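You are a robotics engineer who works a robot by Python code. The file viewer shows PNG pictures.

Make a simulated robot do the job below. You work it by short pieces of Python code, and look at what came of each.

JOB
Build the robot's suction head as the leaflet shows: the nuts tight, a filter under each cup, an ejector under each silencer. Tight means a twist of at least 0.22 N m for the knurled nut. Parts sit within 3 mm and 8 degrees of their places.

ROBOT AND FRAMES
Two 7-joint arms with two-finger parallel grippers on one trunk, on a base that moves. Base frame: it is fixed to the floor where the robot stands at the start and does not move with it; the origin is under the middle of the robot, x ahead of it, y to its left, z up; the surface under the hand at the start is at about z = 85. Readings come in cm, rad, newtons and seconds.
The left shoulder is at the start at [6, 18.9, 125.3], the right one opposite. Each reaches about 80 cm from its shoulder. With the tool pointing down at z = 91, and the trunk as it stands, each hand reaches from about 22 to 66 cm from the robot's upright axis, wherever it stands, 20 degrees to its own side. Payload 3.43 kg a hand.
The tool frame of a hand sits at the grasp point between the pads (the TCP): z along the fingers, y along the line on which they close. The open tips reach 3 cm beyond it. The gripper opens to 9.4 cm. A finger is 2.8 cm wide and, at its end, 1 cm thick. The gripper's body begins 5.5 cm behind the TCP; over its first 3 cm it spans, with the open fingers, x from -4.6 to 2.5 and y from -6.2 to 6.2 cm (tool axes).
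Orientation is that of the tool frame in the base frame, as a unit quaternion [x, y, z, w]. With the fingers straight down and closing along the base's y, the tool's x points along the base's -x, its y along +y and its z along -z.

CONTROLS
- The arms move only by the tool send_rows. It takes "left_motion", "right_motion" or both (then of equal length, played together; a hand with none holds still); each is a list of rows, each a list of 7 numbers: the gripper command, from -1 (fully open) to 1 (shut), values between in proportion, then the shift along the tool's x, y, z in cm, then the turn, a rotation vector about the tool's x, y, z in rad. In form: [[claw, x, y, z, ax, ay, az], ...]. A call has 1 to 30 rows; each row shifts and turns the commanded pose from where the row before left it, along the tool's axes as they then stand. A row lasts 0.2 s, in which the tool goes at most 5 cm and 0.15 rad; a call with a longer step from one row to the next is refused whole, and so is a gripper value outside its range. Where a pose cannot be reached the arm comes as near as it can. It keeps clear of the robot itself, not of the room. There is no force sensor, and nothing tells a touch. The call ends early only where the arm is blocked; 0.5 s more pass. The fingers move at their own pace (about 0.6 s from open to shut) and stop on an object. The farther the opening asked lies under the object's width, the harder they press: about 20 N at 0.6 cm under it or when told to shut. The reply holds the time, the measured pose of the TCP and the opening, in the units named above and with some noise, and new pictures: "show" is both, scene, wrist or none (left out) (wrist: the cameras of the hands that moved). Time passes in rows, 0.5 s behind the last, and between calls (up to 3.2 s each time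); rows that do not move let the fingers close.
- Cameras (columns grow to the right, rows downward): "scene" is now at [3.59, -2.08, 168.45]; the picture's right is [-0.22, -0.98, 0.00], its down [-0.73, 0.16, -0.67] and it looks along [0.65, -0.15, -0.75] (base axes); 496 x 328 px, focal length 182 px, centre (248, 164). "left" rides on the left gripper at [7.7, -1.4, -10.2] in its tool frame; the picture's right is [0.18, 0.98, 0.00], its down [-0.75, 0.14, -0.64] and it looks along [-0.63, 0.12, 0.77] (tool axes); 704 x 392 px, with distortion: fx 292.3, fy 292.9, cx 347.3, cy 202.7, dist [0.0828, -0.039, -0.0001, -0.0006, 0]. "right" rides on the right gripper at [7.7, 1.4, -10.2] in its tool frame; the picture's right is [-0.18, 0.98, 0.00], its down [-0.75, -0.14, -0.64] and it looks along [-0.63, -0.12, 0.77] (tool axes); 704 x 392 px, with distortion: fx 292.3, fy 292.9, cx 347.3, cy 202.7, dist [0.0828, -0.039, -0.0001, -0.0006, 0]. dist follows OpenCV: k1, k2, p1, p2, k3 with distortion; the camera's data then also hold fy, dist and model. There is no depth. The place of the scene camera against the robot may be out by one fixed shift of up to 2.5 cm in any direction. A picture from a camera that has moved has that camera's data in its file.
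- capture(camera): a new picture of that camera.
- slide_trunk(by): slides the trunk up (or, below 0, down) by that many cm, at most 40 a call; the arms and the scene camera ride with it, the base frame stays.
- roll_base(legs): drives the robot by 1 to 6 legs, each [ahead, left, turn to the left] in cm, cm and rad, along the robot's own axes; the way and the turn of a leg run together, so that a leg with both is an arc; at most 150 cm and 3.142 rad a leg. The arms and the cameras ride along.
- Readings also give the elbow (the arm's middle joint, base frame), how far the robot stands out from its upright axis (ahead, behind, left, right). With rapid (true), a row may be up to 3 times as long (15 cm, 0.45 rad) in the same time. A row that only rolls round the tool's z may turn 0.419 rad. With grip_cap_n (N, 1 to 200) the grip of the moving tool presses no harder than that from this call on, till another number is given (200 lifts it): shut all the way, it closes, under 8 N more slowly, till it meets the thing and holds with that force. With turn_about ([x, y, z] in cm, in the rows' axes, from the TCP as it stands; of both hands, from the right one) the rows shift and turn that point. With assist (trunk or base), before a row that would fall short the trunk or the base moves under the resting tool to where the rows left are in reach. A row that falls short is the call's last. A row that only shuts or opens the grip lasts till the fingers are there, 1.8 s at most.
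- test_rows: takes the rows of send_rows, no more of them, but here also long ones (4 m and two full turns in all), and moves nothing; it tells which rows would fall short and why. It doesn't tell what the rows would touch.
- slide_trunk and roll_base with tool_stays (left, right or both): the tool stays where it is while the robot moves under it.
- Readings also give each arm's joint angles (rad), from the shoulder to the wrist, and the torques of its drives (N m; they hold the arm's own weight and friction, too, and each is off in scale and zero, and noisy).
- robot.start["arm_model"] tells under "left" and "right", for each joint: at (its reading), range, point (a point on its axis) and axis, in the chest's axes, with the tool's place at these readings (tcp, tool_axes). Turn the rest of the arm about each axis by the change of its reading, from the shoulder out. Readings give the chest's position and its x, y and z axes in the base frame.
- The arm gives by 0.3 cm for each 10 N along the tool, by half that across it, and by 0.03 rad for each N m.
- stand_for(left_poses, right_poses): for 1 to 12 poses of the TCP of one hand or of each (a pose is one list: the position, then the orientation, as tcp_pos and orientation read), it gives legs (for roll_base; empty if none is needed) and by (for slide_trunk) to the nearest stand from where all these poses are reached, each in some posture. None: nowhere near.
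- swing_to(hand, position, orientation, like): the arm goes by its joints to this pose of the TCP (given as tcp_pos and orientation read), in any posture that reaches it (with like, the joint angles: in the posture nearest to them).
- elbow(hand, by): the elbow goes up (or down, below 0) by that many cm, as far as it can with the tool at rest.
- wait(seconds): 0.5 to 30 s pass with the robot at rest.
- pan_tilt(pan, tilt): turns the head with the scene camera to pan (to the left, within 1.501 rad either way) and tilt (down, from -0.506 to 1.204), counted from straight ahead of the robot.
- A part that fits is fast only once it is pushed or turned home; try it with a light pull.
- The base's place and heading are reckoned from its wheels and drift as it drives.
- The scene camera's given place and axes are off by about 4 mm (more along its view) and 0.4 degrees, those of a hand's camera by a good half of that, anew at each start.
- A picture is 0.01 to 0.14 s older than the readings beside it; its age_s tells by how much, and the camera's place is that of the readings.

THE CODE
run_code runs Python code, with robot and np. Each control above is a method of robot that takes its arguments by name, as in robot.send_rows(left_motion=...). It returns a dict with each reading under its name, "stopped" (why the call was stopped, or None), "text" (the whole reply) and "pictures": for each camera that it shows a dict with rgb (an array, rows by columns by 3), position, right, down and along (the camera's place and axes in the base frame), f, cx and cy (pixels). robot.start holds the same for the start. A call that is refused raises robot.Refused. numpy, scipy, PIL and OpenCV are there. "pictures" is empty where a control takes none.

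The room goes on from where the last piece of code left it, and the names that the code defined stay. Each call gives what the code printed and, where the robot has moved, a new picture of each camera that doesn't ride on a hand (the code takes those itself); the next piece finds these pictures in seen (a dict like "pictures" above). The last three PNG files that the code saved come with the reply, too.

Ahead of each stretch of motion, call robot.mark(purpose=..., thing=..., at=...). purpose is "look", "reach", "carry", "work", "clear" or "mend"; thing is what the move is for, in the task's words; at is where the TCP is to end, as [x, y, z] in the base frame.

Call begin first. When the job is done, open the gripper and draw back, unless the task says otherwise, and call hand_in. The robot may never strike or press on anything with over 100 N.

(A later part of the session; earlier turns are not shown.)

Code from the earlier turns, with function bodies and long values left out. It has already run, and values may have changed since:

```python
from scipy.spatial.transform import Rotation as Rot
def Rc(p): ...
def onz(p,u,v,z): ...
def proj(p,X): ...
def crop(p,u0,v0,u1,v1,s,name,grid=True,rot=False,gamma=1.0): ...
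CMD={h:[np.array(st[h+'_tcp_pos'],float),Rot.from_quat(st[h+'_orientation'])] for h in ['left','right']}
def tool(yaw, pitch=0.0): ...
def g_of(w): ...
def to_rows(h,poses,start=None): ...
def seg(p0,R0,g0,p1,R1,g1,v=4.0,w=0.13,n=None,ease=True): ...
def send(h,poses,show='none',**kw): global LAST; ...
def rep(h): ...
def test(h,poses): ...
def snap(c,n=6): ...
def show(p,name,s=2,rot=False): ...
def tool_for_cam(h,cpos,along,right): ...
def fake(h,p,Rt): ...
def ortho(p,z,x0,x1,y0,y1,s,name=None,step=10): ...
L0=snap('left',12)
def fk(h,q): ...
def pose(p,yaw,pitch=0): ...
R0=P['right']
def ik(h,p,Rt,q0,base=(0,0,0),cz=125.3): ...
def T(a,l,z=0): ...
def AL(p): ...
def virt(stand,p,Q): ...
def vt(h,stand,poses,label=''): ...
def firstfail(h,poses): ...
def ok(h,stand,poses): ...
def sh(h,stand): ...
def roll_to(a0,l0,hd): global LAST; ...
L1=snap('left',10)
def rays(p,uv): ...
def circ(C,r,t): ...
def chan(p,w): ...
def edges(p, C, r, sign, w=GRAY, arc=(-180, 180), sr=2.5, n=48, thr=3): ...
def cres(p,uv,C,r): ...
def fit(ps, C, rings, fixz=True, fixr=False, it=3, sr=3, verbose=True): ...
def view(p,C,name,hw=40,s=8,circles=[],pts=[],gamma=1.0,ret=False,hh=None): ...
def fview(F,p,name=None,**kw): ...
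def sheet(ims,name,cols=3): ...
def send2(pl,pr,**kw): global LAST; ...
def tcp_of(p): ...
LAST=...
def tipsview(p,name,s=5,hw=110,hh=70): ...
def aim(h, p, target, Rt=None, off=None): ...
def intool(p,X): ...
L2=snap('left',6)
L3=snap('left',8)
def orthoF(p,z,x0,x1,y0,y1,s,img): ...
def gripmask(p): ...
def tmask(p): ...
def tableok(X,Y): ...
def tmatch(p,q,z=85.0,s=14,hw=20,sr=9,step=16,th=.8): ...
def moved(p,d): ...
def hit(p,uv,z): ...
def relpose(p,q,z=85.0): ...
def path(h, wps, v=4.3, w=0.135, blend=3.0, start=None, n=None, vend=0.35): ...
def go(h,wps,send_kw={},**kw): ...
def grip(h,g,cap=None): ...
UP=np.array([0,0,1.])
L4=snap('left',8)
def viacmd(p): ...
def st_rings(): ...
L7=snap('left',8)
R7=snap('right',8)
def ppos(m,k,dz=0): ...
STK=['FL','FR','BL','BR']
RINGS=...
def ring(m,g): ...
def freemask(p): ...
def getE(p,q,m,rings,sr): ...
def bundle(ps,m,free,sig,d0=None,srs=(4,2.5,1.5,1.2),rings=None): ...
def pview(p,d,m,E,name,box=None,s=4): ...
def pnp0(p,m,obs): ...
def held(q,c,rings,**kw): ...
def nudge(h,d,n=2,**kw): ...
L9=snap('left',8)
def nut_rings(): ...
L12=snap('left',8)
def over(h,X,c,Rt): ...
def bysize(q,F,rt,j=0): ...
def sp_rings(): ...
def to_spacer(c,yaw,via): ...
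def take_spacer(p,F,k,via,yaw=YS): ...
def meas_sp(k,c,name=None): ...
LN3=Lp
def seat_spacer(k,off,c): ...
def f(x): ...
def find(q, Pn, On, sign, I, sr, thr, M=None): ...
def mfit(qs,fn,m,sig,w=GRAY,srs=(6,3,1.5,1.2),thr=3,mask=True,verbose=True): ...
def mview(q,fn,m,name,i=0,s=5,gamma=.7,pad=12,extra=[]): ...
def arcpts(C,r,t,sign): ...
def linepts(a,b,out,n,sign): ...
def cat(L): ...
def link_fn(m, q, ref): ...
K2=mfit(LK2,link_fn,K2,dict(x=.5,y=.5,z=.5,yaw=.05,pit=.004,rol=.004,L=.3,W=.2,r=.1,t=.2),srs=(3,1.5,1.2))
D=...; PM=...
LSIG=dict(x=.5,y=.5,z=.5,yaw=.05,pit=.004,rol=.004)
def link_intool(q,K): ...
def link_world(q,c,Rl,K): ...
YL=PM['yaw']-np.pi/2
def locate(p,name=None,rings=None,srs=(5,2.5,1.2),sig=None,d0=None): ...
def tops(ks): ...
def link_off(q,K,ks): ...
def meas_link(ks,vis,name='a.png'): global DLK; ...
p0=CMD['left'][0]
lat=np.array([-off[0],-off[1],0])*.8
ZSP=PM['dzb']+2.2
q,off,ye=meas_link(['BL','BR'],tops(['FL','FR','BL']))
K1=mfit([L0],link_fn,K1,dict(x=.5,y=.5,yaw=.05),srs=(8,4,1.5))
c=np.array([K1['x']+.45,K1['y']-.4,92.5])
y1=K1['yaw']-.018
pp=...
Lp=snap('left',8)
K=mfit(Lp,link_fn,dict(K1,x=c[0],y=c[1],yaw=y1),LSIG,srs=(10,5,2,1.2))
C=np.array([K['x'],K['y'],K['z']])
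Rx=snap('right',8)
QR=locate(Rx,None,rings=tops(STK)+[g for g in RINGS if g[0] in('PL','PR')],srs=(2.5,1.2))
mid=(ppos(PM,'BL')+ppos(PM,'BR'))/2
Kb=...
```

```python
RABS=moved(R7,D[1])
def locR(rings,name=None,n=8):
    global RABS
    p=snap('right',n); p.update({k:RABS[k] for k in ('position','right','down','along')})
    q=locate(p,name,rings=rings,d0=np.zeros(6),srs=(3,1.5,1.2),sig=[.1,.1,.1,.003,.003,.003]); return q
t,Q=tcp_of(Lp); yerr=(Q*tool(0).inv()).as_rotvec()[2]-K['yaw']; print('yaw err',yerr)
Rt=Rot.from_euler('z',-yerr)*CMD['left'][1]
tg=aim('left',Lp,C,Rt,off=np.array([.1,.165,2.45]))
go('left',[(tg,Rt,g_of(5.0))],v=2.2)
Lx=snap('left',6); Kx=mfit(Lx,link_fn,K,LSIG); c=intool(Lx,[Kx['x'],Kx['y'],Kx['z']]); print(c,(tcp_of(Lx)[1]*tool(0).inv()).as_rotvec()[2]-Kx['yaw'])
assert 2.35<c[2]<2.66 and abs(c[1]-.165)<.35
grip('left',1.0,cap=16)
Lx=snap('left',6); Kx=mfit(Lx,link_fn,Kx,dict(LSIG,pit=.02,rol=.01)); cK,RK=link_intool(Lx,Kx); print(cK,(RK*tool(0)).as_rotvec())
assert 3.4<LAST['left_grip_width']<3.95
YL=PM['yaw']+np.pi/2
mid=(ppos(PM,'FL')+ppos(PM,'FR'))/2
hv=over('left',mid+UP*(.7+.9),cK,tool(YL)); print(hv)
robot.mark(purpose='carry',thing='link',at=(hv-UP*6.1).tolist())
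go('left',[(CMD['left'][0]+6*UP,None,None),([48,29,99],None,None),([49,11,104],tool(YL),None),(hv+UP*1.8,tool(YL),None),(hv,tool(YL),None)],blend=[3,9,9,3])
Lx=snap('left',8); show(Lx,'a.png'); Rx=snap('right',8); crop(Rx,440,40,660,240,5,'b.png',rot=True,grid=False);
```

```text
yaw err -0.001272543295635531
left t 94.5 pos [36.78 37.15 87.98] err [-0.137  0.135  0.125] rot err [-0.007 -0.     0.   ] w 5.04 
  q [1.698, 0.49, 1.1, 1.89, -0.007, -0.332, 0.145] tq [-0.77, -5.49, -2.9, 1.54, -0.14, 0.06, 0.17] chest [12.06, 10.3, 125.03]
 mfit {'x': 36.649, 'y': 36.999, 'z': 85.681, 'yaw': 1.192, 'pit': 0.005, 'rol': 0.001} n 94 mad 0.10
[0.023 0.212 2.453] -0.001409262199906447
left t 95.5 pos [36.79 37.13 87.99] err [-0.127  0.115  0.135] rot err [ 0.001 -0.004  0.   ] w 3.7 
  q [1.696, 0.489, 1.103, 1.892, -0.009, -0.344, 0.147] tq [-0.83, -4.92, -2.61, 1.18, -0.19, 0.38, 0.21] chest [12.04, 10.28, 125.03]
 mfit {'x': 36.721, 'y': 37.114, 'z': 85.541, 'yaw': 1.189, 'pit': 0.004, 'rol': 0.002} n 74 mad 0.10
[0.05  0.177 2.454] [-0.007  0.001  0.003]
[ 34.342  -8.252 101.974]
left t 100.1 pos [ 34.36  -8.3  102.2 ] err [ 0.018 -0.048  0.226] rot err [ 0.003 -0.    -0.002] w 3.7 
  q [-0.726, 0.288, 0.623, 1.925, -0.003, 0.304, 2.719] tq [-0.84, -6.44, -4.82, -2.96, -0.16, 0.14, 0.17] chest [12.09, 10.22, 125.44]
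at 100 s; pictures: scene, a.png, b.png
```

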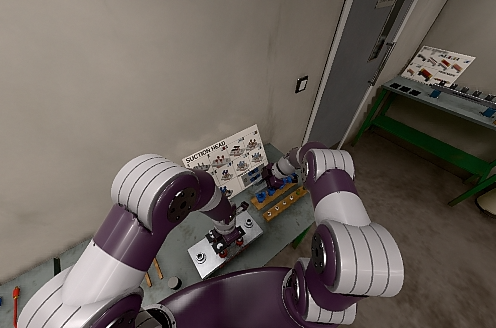

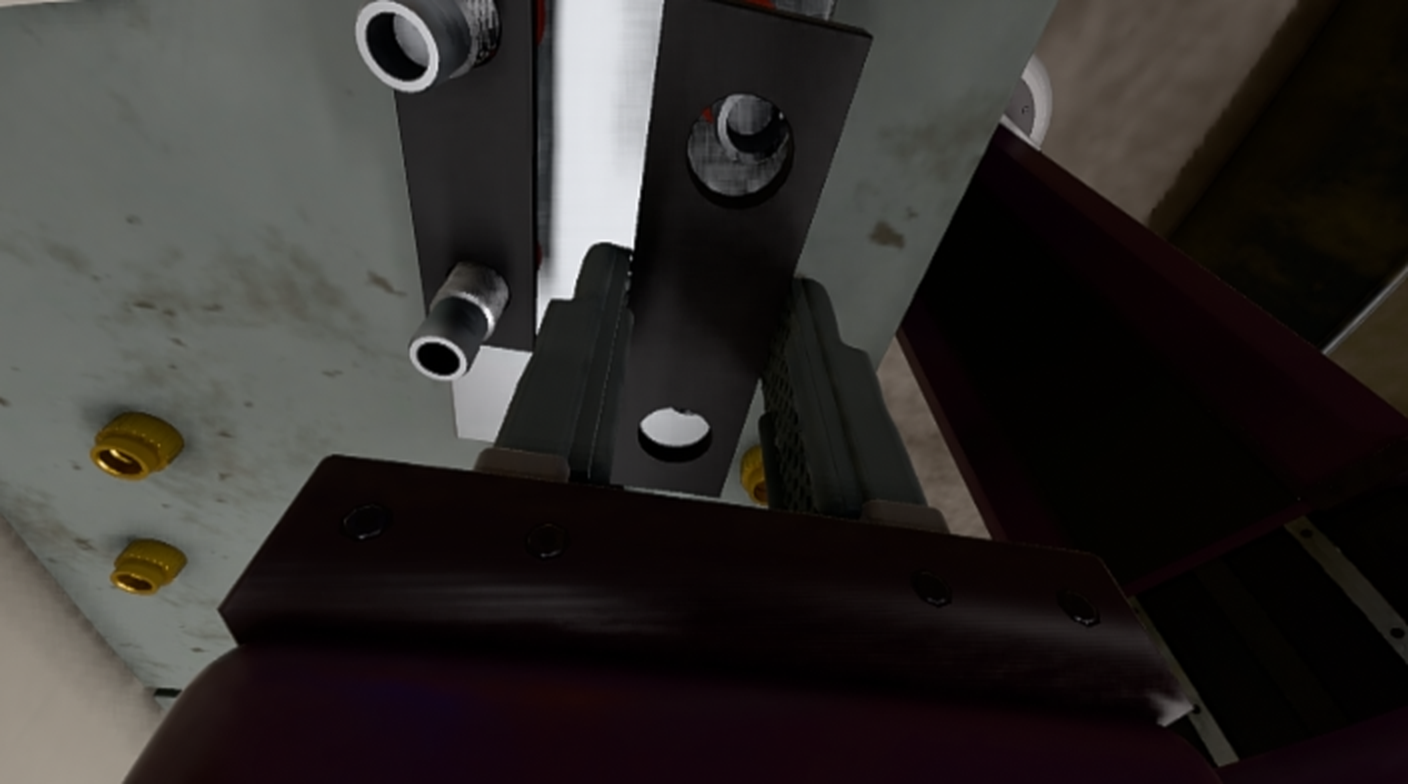

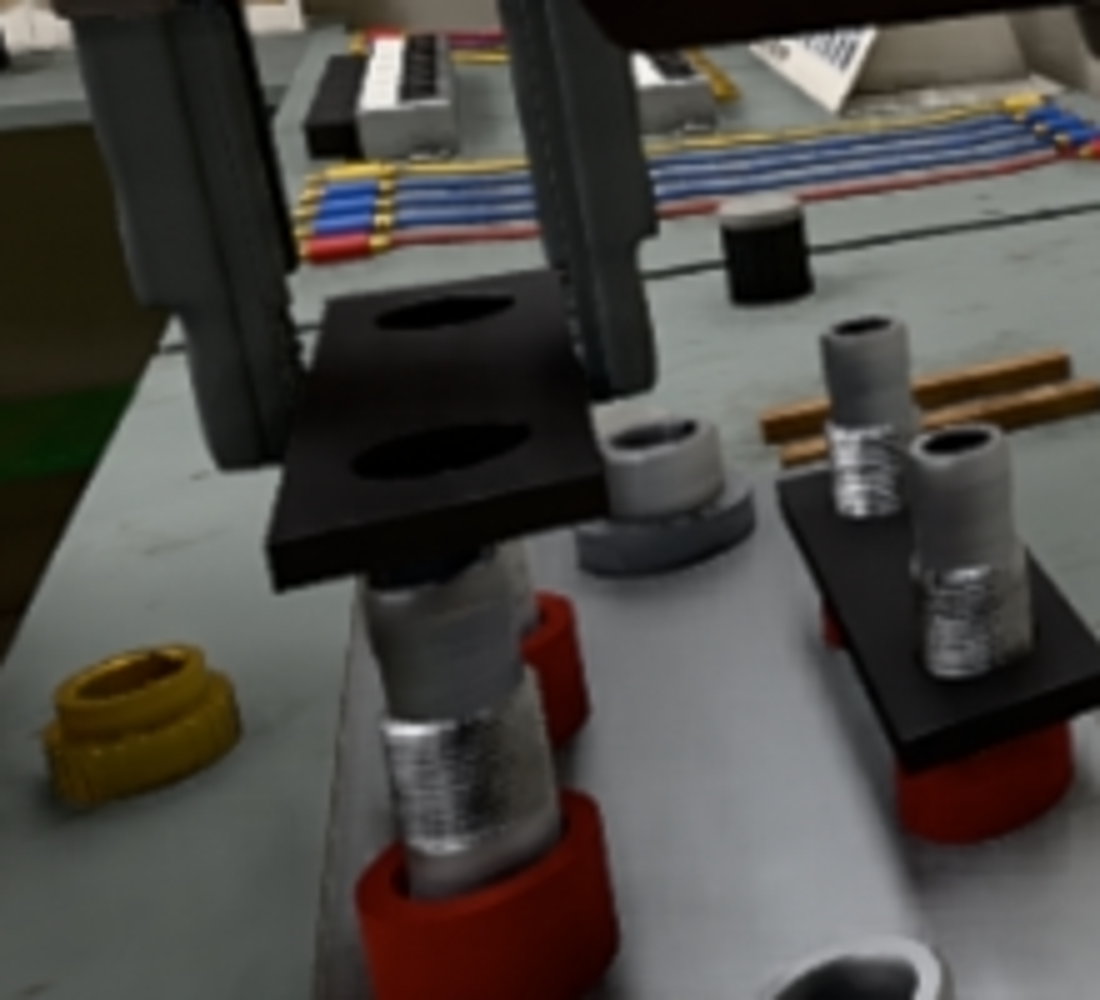

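```python
d0=pnp0(Lx,PM,dict(BR=(199,21),BL=(219,177.5),FR=(376,62)))
VIS=tops(['BL','BR'])+[('FR',None,'ri',1,(100,260))]
q=locate(Lx,'b.png',rings=VIS,d0=d0,srs=(3,1.5,1.2)); DLK=q['d']
Kq=mfit(q,link_fn,link_world(q,cK,RK,Kx),dict(x=.1,y=.1,z=.1,yaw=.01,pit=.02,rol=.005),srs=(2.5,1.2)); print(link_intool(q,Kq)[0])
off,ye=link_off(q,Kq,['FR','FL'])
assert np.linalg.norm(off[:2])<.6 and abs(ye)<.01 and .6<off[2]<1.5
nudge('left',[-off[0],-off[1],.38-off[2]])
q,off,ye=meas_link(['FR','FL'],VIS)
```

```text
[(57, 0.11)]
 corr [ 0.175 -0.125  0.031] [ 0.702 -1.263  2.138]
 mfit {'x': 34.52, 'y': -8.421, 'z': 99.861, 'yaw': 1.342, 'pit': -0.002, 'rol': 0.005} n 72 mad 0.12
[0.048 0.184 2.468]
 hole offs (a,l,z) [0.372 0.156 1.053] [0.438 0.155 1.066] yaw err -0.0081 pit,rol -0.0016 0.0053
left t 100.9 pos [ 33.92  -8.31 101.49] err [0.008 0.005 0.196] rot err [ 0.003 -0.    -0.002] w 3.7 
  q [-0.74, 0.305, 0.632, 1.918, -0.005, 0.286, 2.733] tq [-0.39, -6.6, -4.33, -2.96, -0.09, -0.04, 0.13] chest [12.09, 10.21, 125.44]
[(65, 0.1)]
 corr [ 0.318 -0.146  0.06 ] [ 0.81  -1.364  2.743]
 mfit {'x': 34.13, 'y': -8.471, 'z': 99.198, 'yaw': 1.343, 'pit': -0.002, 'rol': 0.004} n 68 mad 0.17
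[0.045 0.185 2.466]
 hole offs (a,l,z) [0.008 0.021 0.387] [0.064 0.021 0.406] yaw err -0.0071 pit,rol -0.0024 0.0043
at 101 s; pictures: scene, b.png, a.png
```

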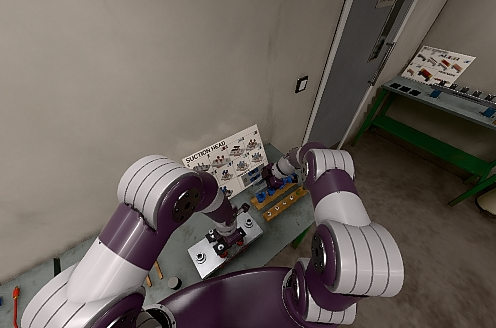

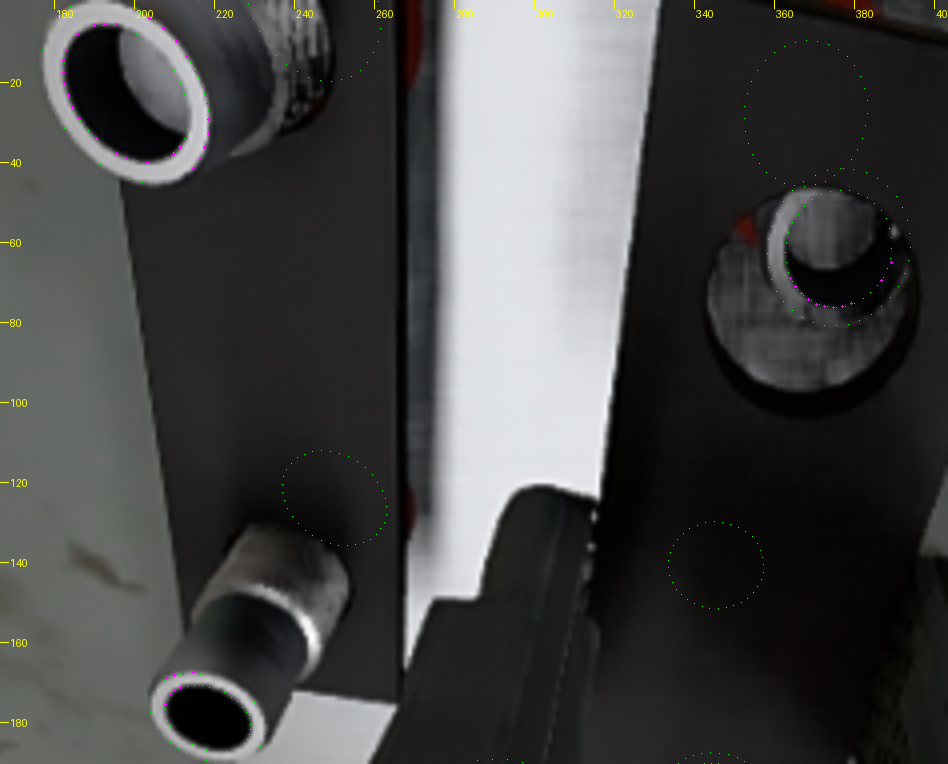

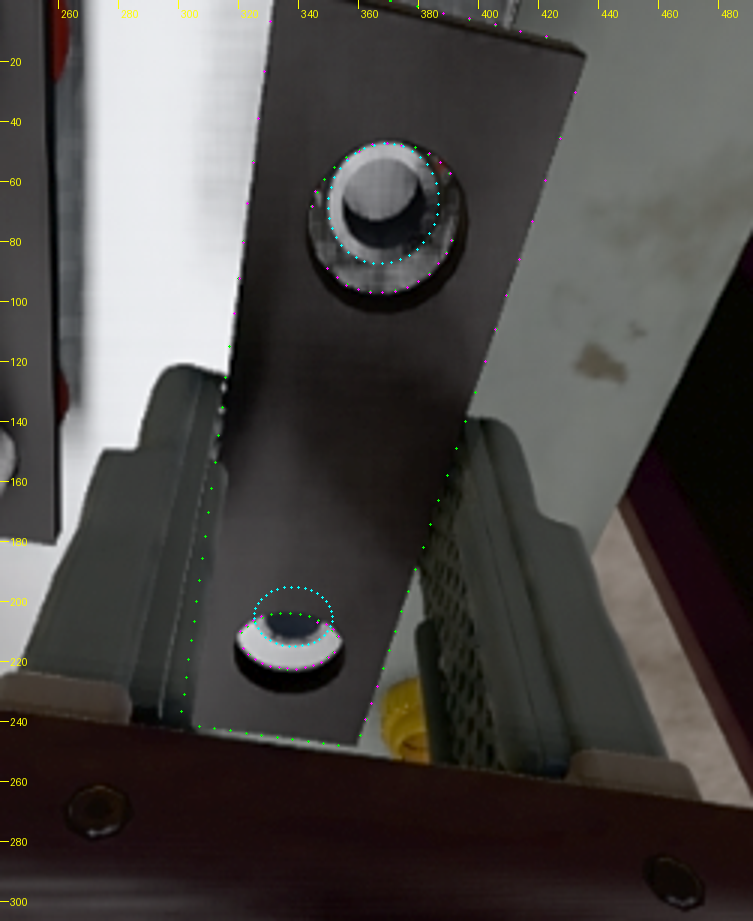

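```python
p0=CMD['left'][0]; lat=np.array([-off[0],-off[1],0]); Rt=Rot.from_euler('z',.006)*CMD['left'][1]
go('left',[(p0+lat-UP*.3,Rt,None),(p0+lat+UP*(ZSP-off[2]+.03),None,None)],v=1.3,blend=.1)
q,off,ye=meas_link(['FR','FL'],tops(['BL','BR','FR']))
Rx=snap('right',8); crop(Rx,440,20,660,220,5,'b.png',rot=True,grid=False);
```

```text
left t 102.6 pos [33.94 -8.31 96.19] err [0.068 0.018 0.45 ] rot err [ 0.001 -0.004  0.001] w 3.7 
  q [-0.742, 0.454, 0.7, 1.827, -0.021, 0.161, 2.761] tq [-0.63, -5.02, -3.47, -1.98, -0.18, 0.07, 0.09] chest [11.97, 10.2, 125.4]
[(64, 0.15)]
 corr [ 0.251 -0.137  0.188] [-0.403 -1.623  2.069]
 mfit {'x': 33.995, 'y': -8.448, 'z': 93.843, 'yaw': 1.355, 'pit': 0.001, 'rol': 0.001} n 40 mad 0.14
[0.044 0.201 2.473]
 hole offs (a,l,z) [-0.079  0.011 -4.954] [-0.117  0.011 -4.963] yaw err 0.0048 pit,rol 0.0011 0.0013
at 103 s; pictures: scene, a.png, b.png
```

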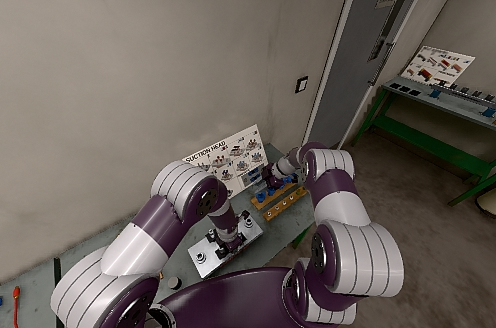

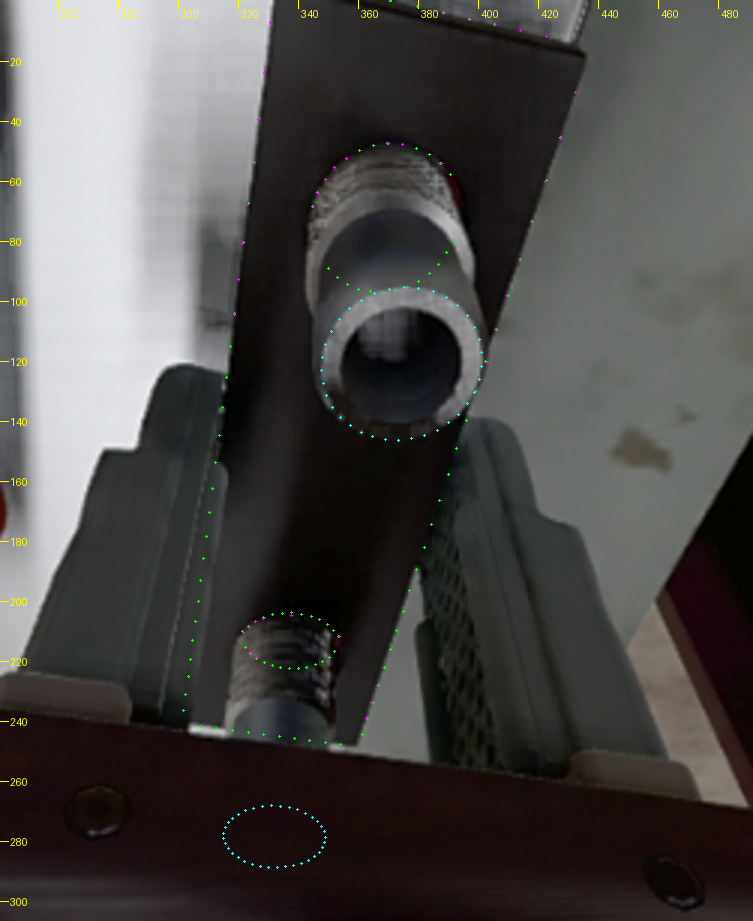

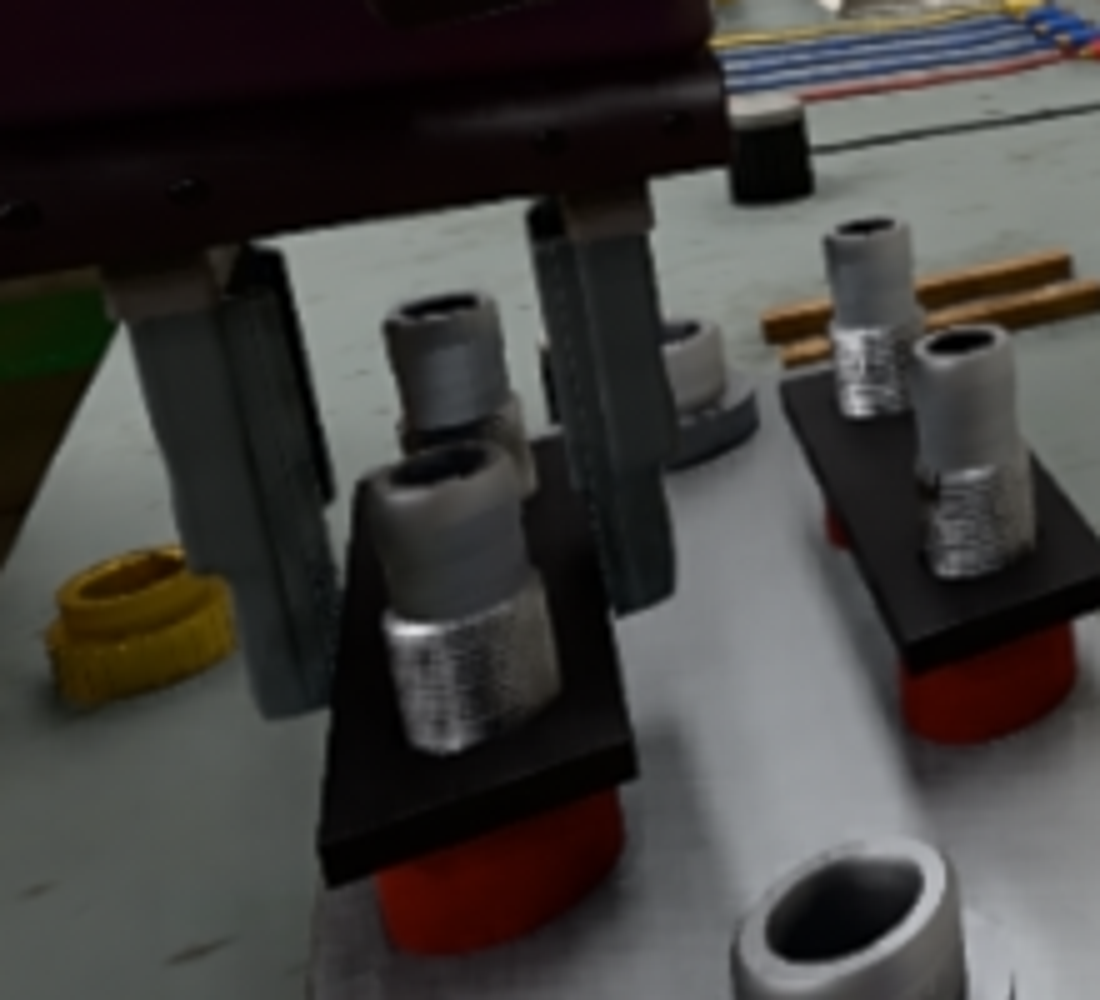

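```python
def rev_fn(rings,sils=[]):
    # rings: (radius key, height key or None, sign, arc); sils: (radius key, h0 key, h1 key, sign); heights count from m['z']
    def fn(m,q,ref):
        def frame(m): return np.array([m['x'],m['y'],m['z']]),Rot.from_rotvec([m.get('tx',0),m.get('ty',0),0]).as_matrix()
        val=lambda k,mm=m: mm[k] if isinstance(k,str) else (k or 0.)
        c0,R_0=frame(ref); cam=R_0.T@(q['position']-c0); t0=np.arctan2(cam[1],cam[0]); L_=[]
        for rk,hk,sg,arcs in rings:
            for a0,a1 in (arcs if isinstance(arcs,list) else [arcs]):
                L_.append(arcpts([0,0,val(hk)],val(rk),t0+np.radians(np.arange(a0,a1+.1,7.5)),sg))
        for rk,h0,h1,sg in sils:
            da=np.arccos(min(val(rk,ref)/np.hypot(*cam[:2]),1))
            for s in (-1,1):
                u=np.array([np.cos(t0+s*da),np.sin(t0+s*da),0]); L_.append(linepts(u*val(rk)+UP*val(h0),u*val(rk)+UP*val(h1),u,8,sg))
        Pn,On,sn=cat(L_); c,R_=frame(m); return Pn@R_.T+c,On@R_.T+c,sn
    return fn
sheet([view(LN3,np.array([85,45]),None,hw=56,hh=45,s=6,gamma=.7),view(L12,np.array([350,165]),None,hw=42,hh=34,s=8,gamma=.7),view(L2,np.array([602,190]),None,hw=42,hh=34,s=8,gamma=.7),view(L3,np.array([462,240]),None,hw=42,hh=34,s=8,gamma=.7)],'a.png',cols=2)
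```

```text
at 103 s; pictures: a.png
```

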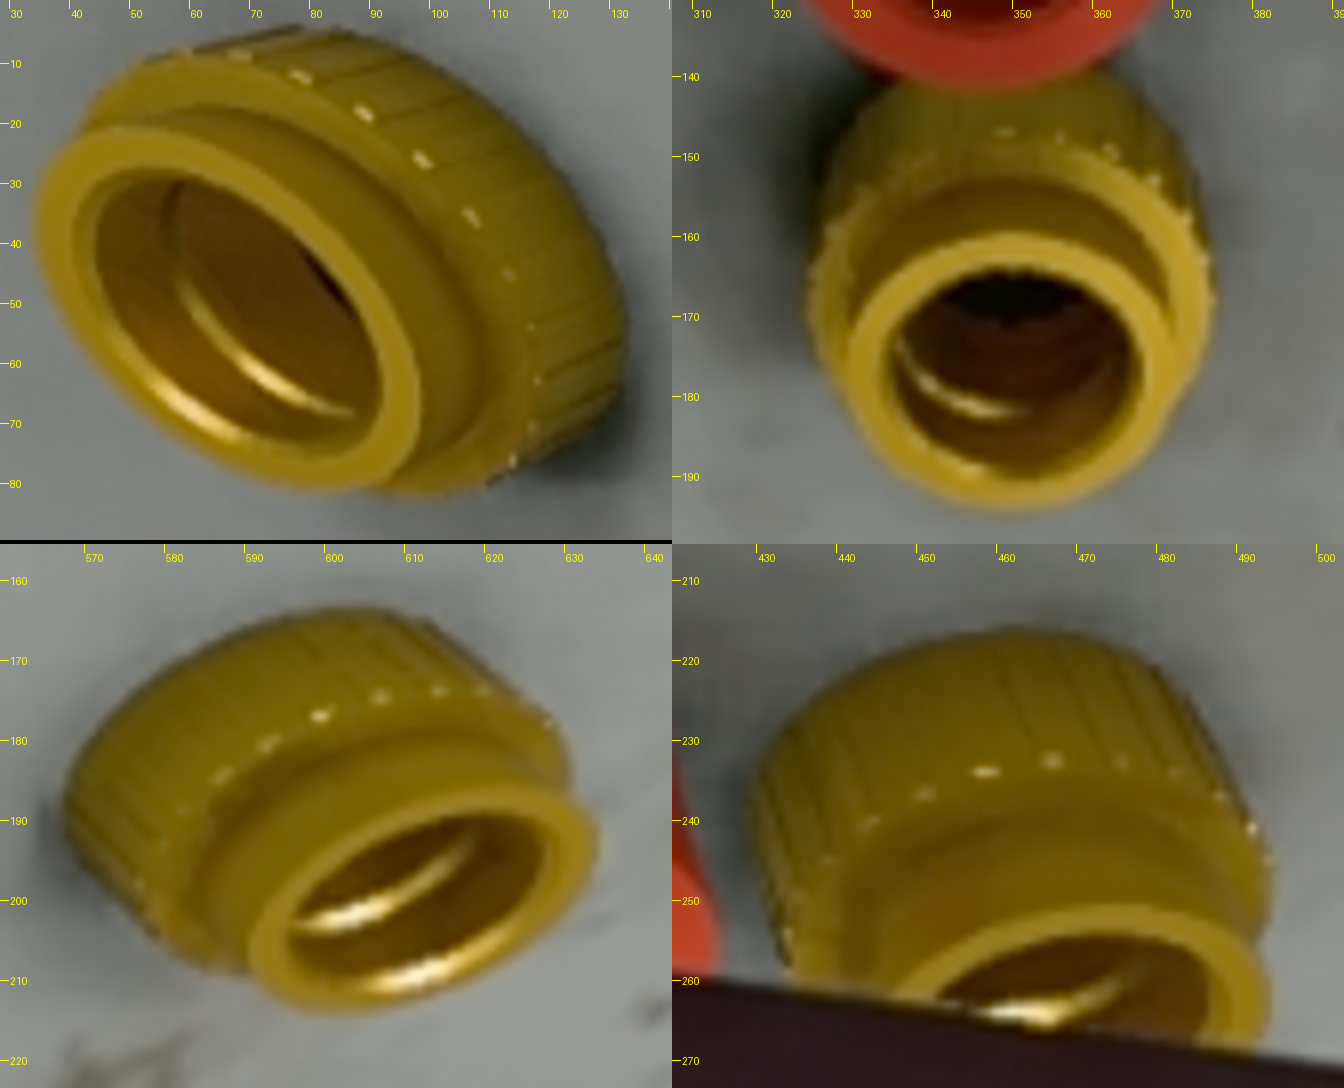

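```python
YW=(1,0,-1)
nut_fn=rev_fn([('R',None,-1,(-70,70)),('Rc','H',-1,[(-60,60),(125,235)]),('ri','H',1,(-75,75))],[('R',.3,1.2,-1)])
NUT=dict(x=0,y=0,z=84.95,R=1.95,Rc=1.5,ri=1.2,H=2.7)
ims=[]; NS=[]
for p,uv in [(LN3,(66,51)),(L12,(350,177)),(L2,(612,200)),(L1,(450,94.5)),(L1,(346,171)),(L4,(503,29))]:
    C=onz(p,*uv,87.65); m=mfit(p,nut_fn,dict(NUT,x=C[0],y=C[1]),dict(x=.5,y=.5,R=.3,Rc=.3,ri=.3,H=.5),w=YW,srs=(4,2,1.2)); NS.append(m); ims.append(mview(p,nut_fn,m,None,s=4,pad=6))
sheet(ims,'a.png')
```

```text
mfit {'x': 75.479, 'y': 20.262, 'R': 1.803, 'Rc': 1.436, 'ri': 1.121, 'H': 2.47} n 88 mad 0.10
 mfit {'x': 68.452, 'y': 7.917, 'R': 1.687, 'Rc': 1.396, 'ri': 1.058, 'H': 3.057} n 73 mad 0.10
 mfit {'x': 75.742, 'y': 20.087, 'R': 1.797, 'Rc': 1.453, 'ri': 1.098, 'H': 2.459} n 88 mad 0.09
 mfit {'x': 68.96, 'y': 8.383, 'R': 1.805, 'Rc': 1.477, 'ri': 1.067, 'H': 2.287} n 88 mad 0.10
 mfit {'x': 73.712, 'y': -8.507, 'R': 1.807, 'Rc': 1.492, 'ri': 1.02, 'H': 2.219} n 88 mad 0.09
 mfit {'x': 68.892, 'y': 8.271, 'R': 1.735, 'Rc': 1.44, 'ri': 1.115, 'H': 2.617} n 60 mad 0.11
at 103 s; pictures: a.png
```

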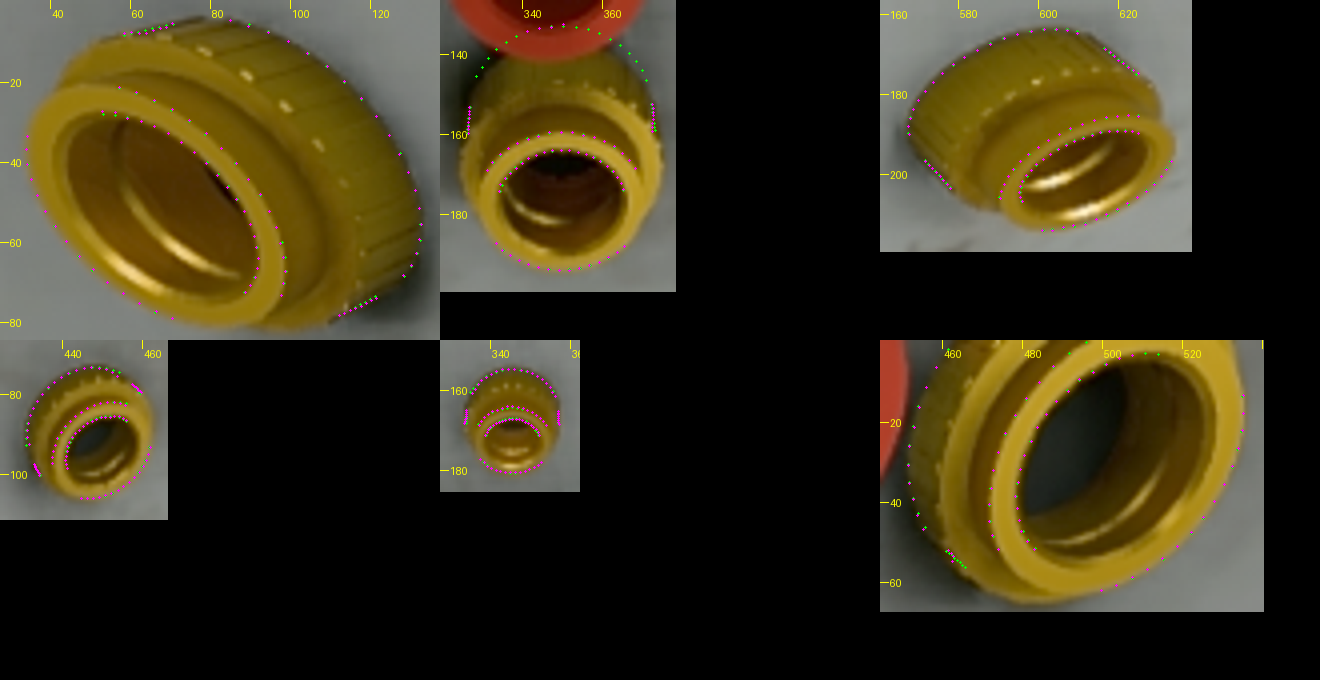

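```python
NUT=dict(x=0,y=0,z=84.95,R=1.8,Rc=1.44,ri=1.12,H=2.48)
NP={'n2':np.array([68.75,8.2]),'n3':np.array([75.6,20.2]),'n4':np.array([73.75,-8.4])}
robot.mark(purpose='clear',thing='link',at=(CMD['left'][0]+7*UP).tolist())
grip('left',g_of(5.2))
YN=1.4
c=np.r_[NP['n2'],93.5]
robot.mark(purpose='reach',thing='knurled nut',at=[c[0],c[1],88.5])
go('left',[(CMD['left'][0]+UP*7.5,None,None),(T(51,11,103),None,g_of(5.6)),(c,tool(YN),g_of(5.6))],blend=[2,6])
Lp=snap('left',8); show(Lp,'a.png')
N=mfit(Lp,nut_fn,dict(NUT,x=c[0],y=c[1]),dict(x=.5,y=.5,z=.15),w=YW,srs=(8,4,2,1.2)); mview(Lp,nut_fn,N,'b.png',s=8); C=np.array([N['x'],N['y'],N['z']]); print(intool(Lp,C))
QR=locR(tops(STK)+[g for g in RINGS if g[0] in('PL','PR')],'c.png'); RABS=QR
```

```text
left t 103.4 pos [33.9  -8.34 96.03] err [ 0.028 -0.012  0.29 ] rot err [ 0.004 -0.002 -0.001] w 5.23 
  q [-0.742, 0.461, 0.702, 1.824, -0.016, 0.157, 2.756] tq [-1.0, -7.45, -4.46, -2.28, -0.18, 0.04, 0.2] chest [12.07, 10.11, 125.32]
left t 106.9 pos [68.74  8.38 93.73] err [-0.01  0.18  0.23] rot err [-0.003  0.    -0.003] w 5.61 
  q [0.323, 0.805, 0.503, 1.384, 0.005, 0.447, 1.712] tq [-1.0, -9.91, -5.79, -3.37, -0.21, -0.01, 0.24] chest [12.25, 10.2, 125.38]
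 mfit {'x': 68.658, 'y': 8.244, 'z': 84.986} n 87 mad 0.11
[0.129 0.234 8.759]
[(252, 0.19)]
 corr [0.026 0.082 0.029] [-0.828 -0.581 -0.754]
at 107 s; pictures: scene, a.png, b.png, c.png
```

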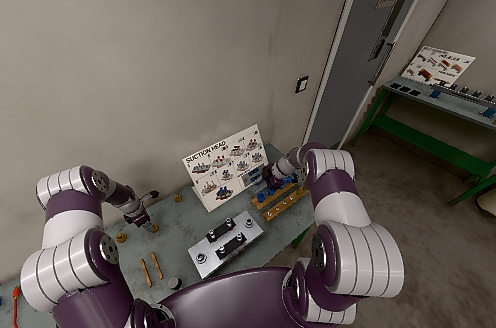

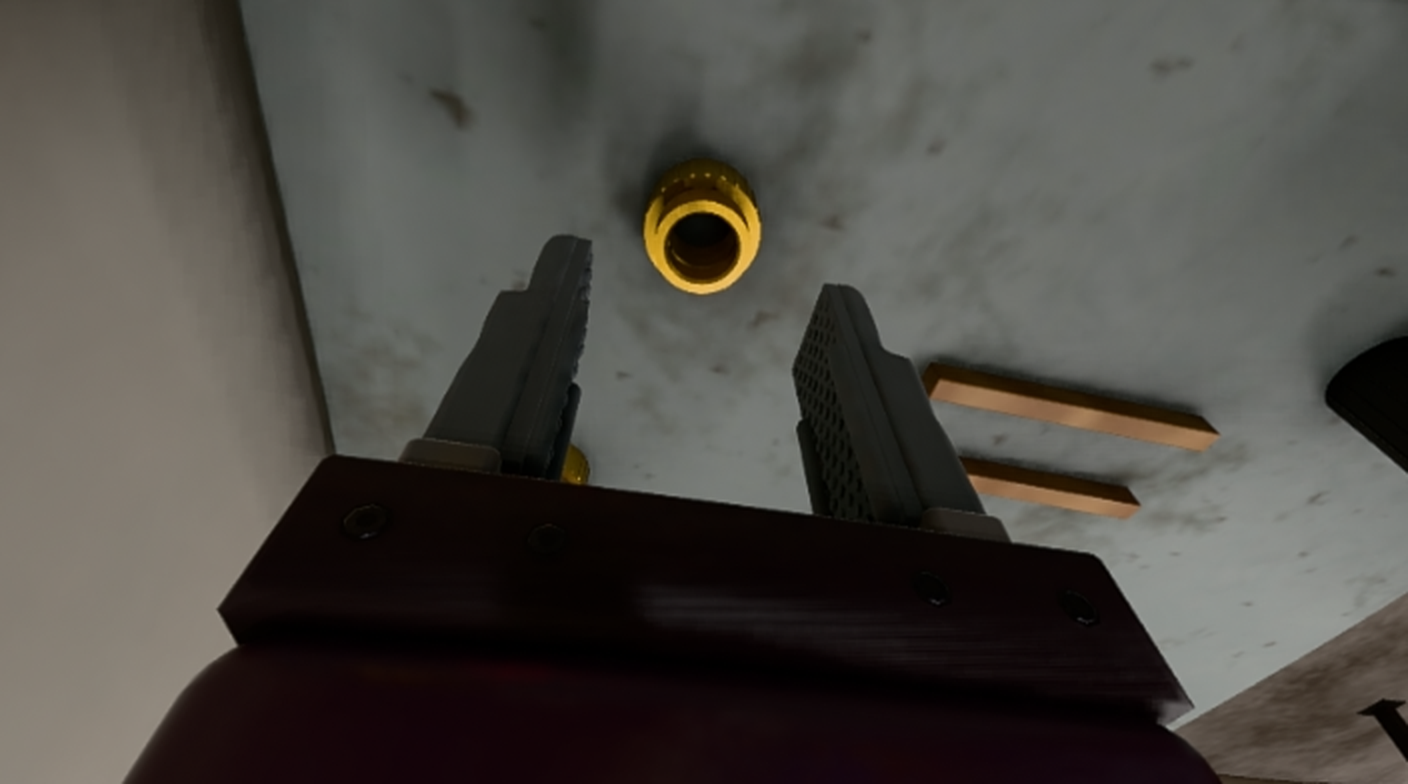

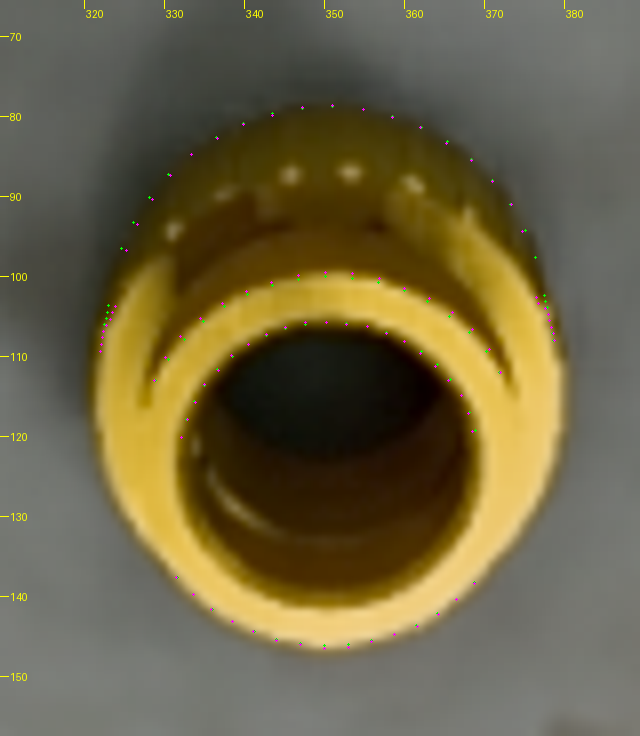

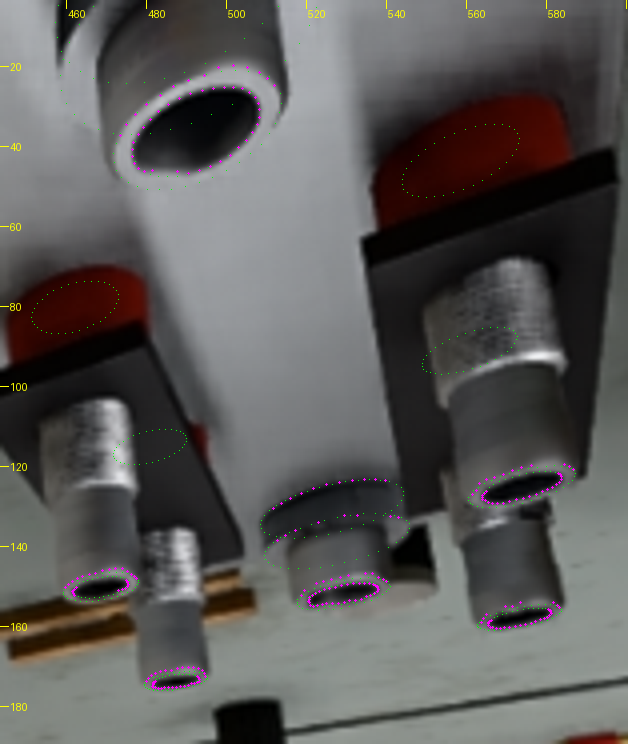

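```python
AX=np.array([.04,.165,0])
nut_h=rev_fn([('R',None,-1,(-45,45)),('Rc','H',-1,[(-60,60),(140,220)]),('ri','H',1,(-75,75))])
def P3(m): return np.array([m['x'],m['y'],m['z']])
def place(m,C): m=dict(m); m.update(x=C[0],y=C[1],z=C[2]); return m
def take_nut(Lp,N):
    tg=aim('left',Lp,P3(N),off=AX+[0,0,3.55])
    go('left',[(tg,None,g_of(4.8))],v=2.6)
    Lx=snap('left',6); Nx=mfit(Lx,nut_fn,N,dict(x=.5,y=.5,z=.1),w=YW,srs=(6,3,1.2)); c=intool(Lx,P3(Nx)); print(c)
    assert abs(c[0]-AX[0])<.3 and abs(c[1]-.165)<.4 and 3.3<c[2]<3.85
    grip('left',1.0,cap=12)
    Ly=snap('left',6); t,Q=tcp_of(Ly); Ny=mfit(Ly,nut_h,place(N,t+Q.apply([c[0],.165,c[2]])),dict(x=.2,y=.2,z=.05),w=YW,srs=(4,2,1.2)); c=intool(Ly,P3(Ny)); print(c)
    mview(Ly,nut_h,Ny,'b.png',s=7); assert 3.2<LAST['left_grip_width']<3.75
    return c
cN=take_nut(Lp,N)
YN=1.55
hv=over('left',ppos(PM,'BR')+UP*.8,cN,tool(YN))
robot.mark(purpose='carry',thing='knurled nut',at=(hv-UP*3).tolist())
go('left',[(CMD['left'][0]+7*UP,None,None),(T(50,7,hv[2]+2.5),tool(YN),None),(hv+UP*1.5,None,None),(hv,None,None)],blend=[3,7,3])
Lx=snap('left',8); show(Lx,'a.png')
```

```text
left t 108.4 pos [68.41  8.11 88.3 ] err [-0.262  0.012  0.009] rot err [-0.006  0.    -0.003] w 4.83 
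  q [0.314, 0.951, 0.517, 1.29, 0.016, 0.379, 1.712] tq [-0.64, -10.63, -5.11, -3.2, -0.16, 0.02, 0.09] chest [12.24, 10.19, 125.38]
 mfit {'x': 68.651, 'y': 8.135, 'z': 84.904} n 85 mad 0.11
[-0.237 -0.059  3.394]
left t 109.4 pos [68.36  8.23 88.32] err [-0.312  0.132  0.029] rot err [ 0.003 -0.003 -0.003] w 3.55 
  q [0.312, 0.949, 0.518, 1.293, -0.003, 0.377, 1.731] tq [-0.84, -10.2, -5.06, -3.58, -0.19, -0.13, 0.21] chest [12.22, 10.19, 125.38]
 mfit {'x': 68.318, 'y': 8.327, 'z': 84.969} n 54 mad 0.11
[-0.166  0.173  3.416]
left t 113.2 pos [ 40.62 -13.89 102.43] err [-0.247  0.109  0.294] rot err [-0.001  0.001  0.001] w 3.55 
  q [-0.592, 0.457, 0.538, 1.67, 0.003, 0.473, 2.782] tq [-1.06, -8.28, -5.51, -4.06, -0.18, -0.02, 0.19] chest [12.16, 10.17, 125.4]
at 113 s; pictures: scene, b.png, a.png
```

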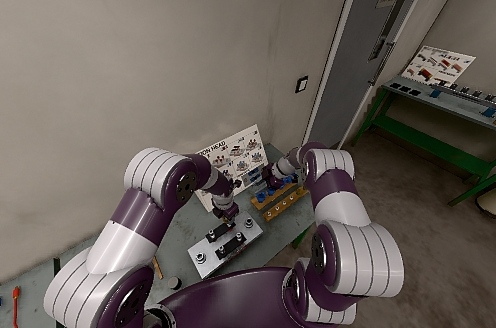

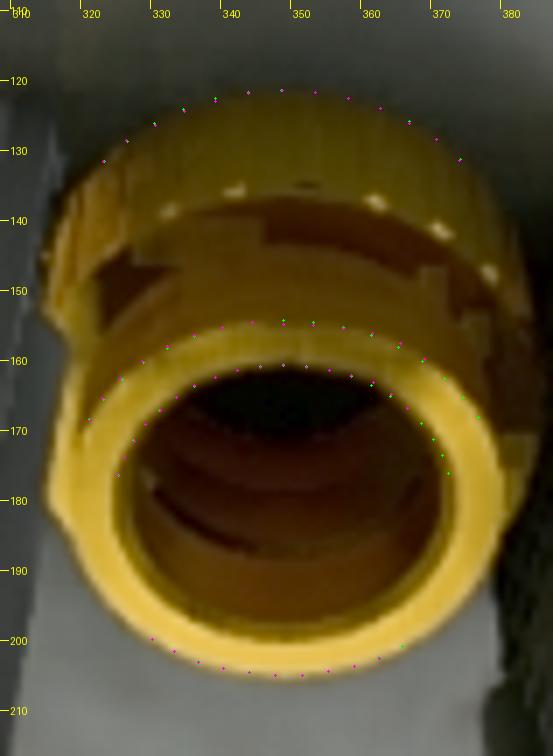

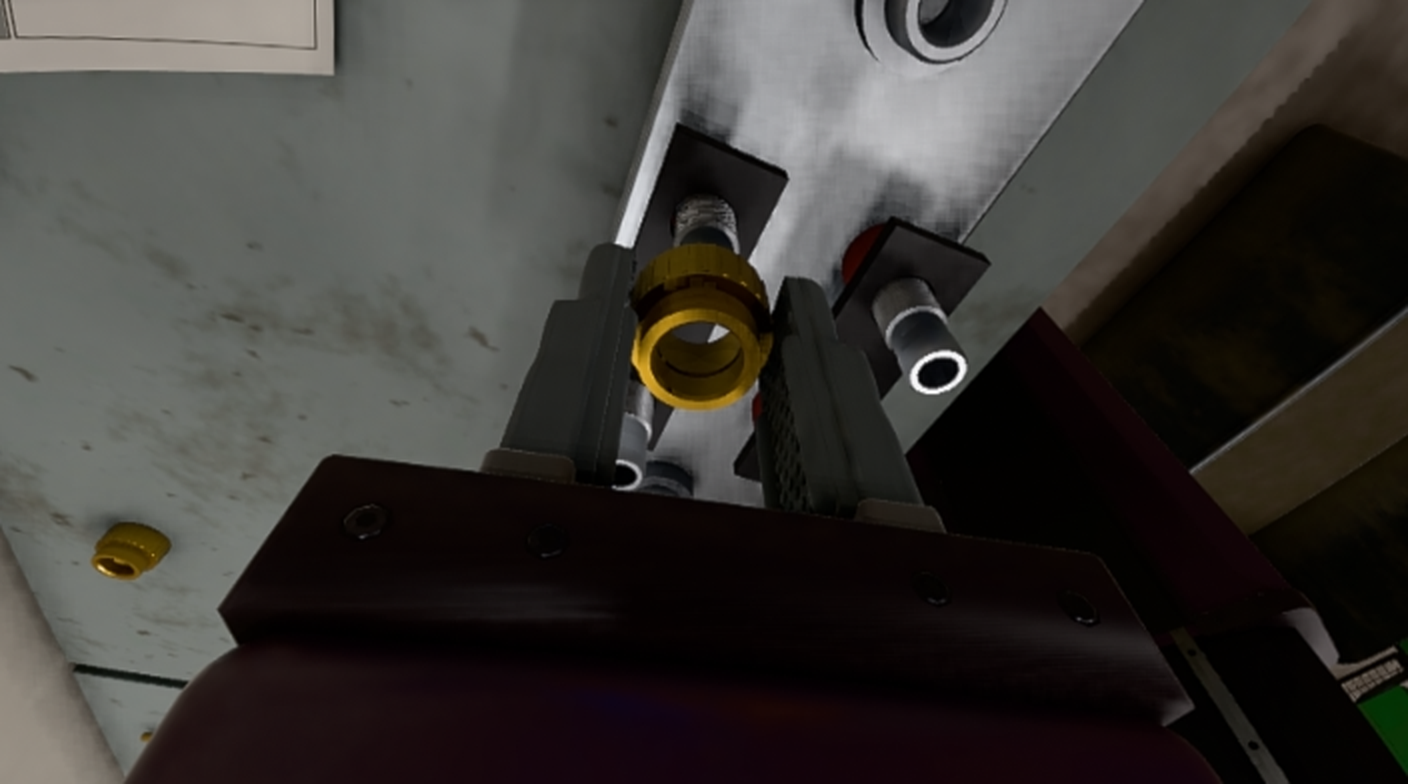

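```python
PE=dict(ha=6.5,hl=15.0)
def plate_pts(q,pe,feats):
    L_=[]; cam=q['position']; c0=np.array([PM['x'],PM['y'],PM['zt']+PM['dzb']]); A_=np.array([np.cos(PM['yaw']),np.sin(PM['yaw']),0]); B_=np.cross(UP,A_)
    for f in feats:
        if f=='edges':
            for u,hu,v,hv_ in [(A_,pe['ha'],B_,PE['hl']),(B_,pe['hl'],A_,PE['ha'])]:
                for sg in (-1,1):
                    if (cam-c0)@u*sg<(PE['ha'] if u is A_ else PE['hl'])-.3: L_.append(linepts(c0+sg*hu*u-(hv_-.5)*v,c0+sg*hu*u+(hv_-.5)*v,sg*u,int(hv_*2.5),0))
        elif isinstance(f,tuple) and len(f)==5:
            C,r=ring(PM,f); t0=np.arctan2(*(cam-C)[1::-1]); L_.append(arcpts(C,r,t0+np.radians(np.arange(f[4][0],f[4][1],10.)),f[3]))
        else:   # (stem, dz, r, sign, arc, _)
            C=ppos(PM,f[0],f[1]); t0=np.arctan2(*(cam-C)[1::-1]); L_.append(arcpts(C,f[2],t0+np.radians(np.arange(f[4][0],f[4][1],10.)),f[3]))
    Pn,On,sn=cat(L_); Xc=(Pn[:,0]-cam)@Rc(q); k=(Xc[:,2]>4)&(np.hypot(Xc[:,0],Xc[:,1])<1.35*Xc[:,2]); return Pn[k],On[k],sn[k]
def pfn(feats):
    def fn(m,q,ref):
        Pn,On,sn=plate_pts(q,m,feats); Ri=Rot.from_rotvec([m['rx'],m['ry'],m['rz']]).as_matrix(); o=q['position']; t=np.array([m['dx'],m['dy'],m['dz']])
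        return (Pn-o-t)@Ri+o,(On-o-t)@Ri+o,sn
    return fn
DK=['dx','dy','dz','rx','ry','rz']
def loc2(p,feats,d0=None,name=None,srs=(5,3,1.5,1.2),sig=(.25,.003),extra=[],free={},s=3):
    d0=np.zeros(6) if d0 is None else d0; fn=pfn(feats)
    m=mfit(p,fn,dict(PE,**dict(zip(DK,d0))),dict(zip(DK,[sig[0]]*3+[sig[1]]*3),**free),srs=srs,mask=freemask(p),thr=3.5,verbose=False)
    d=np.array([m[k] for k in DK]); q=moved(p,d); q['d']=d
    uv=proj(p,fn(m,p,m)[0][:,0]); U=m['_pts'][0]; res=np.sqrt(((U[:,None]-uv[None])**2).sum(2).min(1))
    print(' loc',d[:3],d[3:]*1000,'n',len(U),'mad %.2f'%np.median(res),{k:round(m[k],3) for k in free})
    if name: mview(q,pfn(feats),dict(m,**dict.fromkeys(DK,0.)),name,s=s,extra=extra,pad=25)
    return q
PORTS=[g for g in RINGS if g[0] in('PL','PR')]
for p,d in [(L7,D[0]),(R0,D[2]),(L9,D[4])]: loc2(moved(p,d),RINGS+['edges'],free=dict(ha=.3,hl=.3),srs=(4,2,1.2),sig=(.05,.001),name='a.png')
```

```text
loc [ 0.003  0.011 -0.003] [-0.525  0.137 -0.087] n 275 mad 0.10 {'ha': 6.238, 'hl': 14.74}
 loc [ 0.001 -0.007 -0.001] [ 0.282  0.01  -0.021] n 338 mad 0.10 {'ha': 6.256, 'hl': 14.738}
 loc [0.003 0.002 0.003] [ 0.004  0.177 -0.083] n 227 mad 0.10 {'ha': 6.267, 'hl': 14.739}
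at 113 s; pictures: a.png
```

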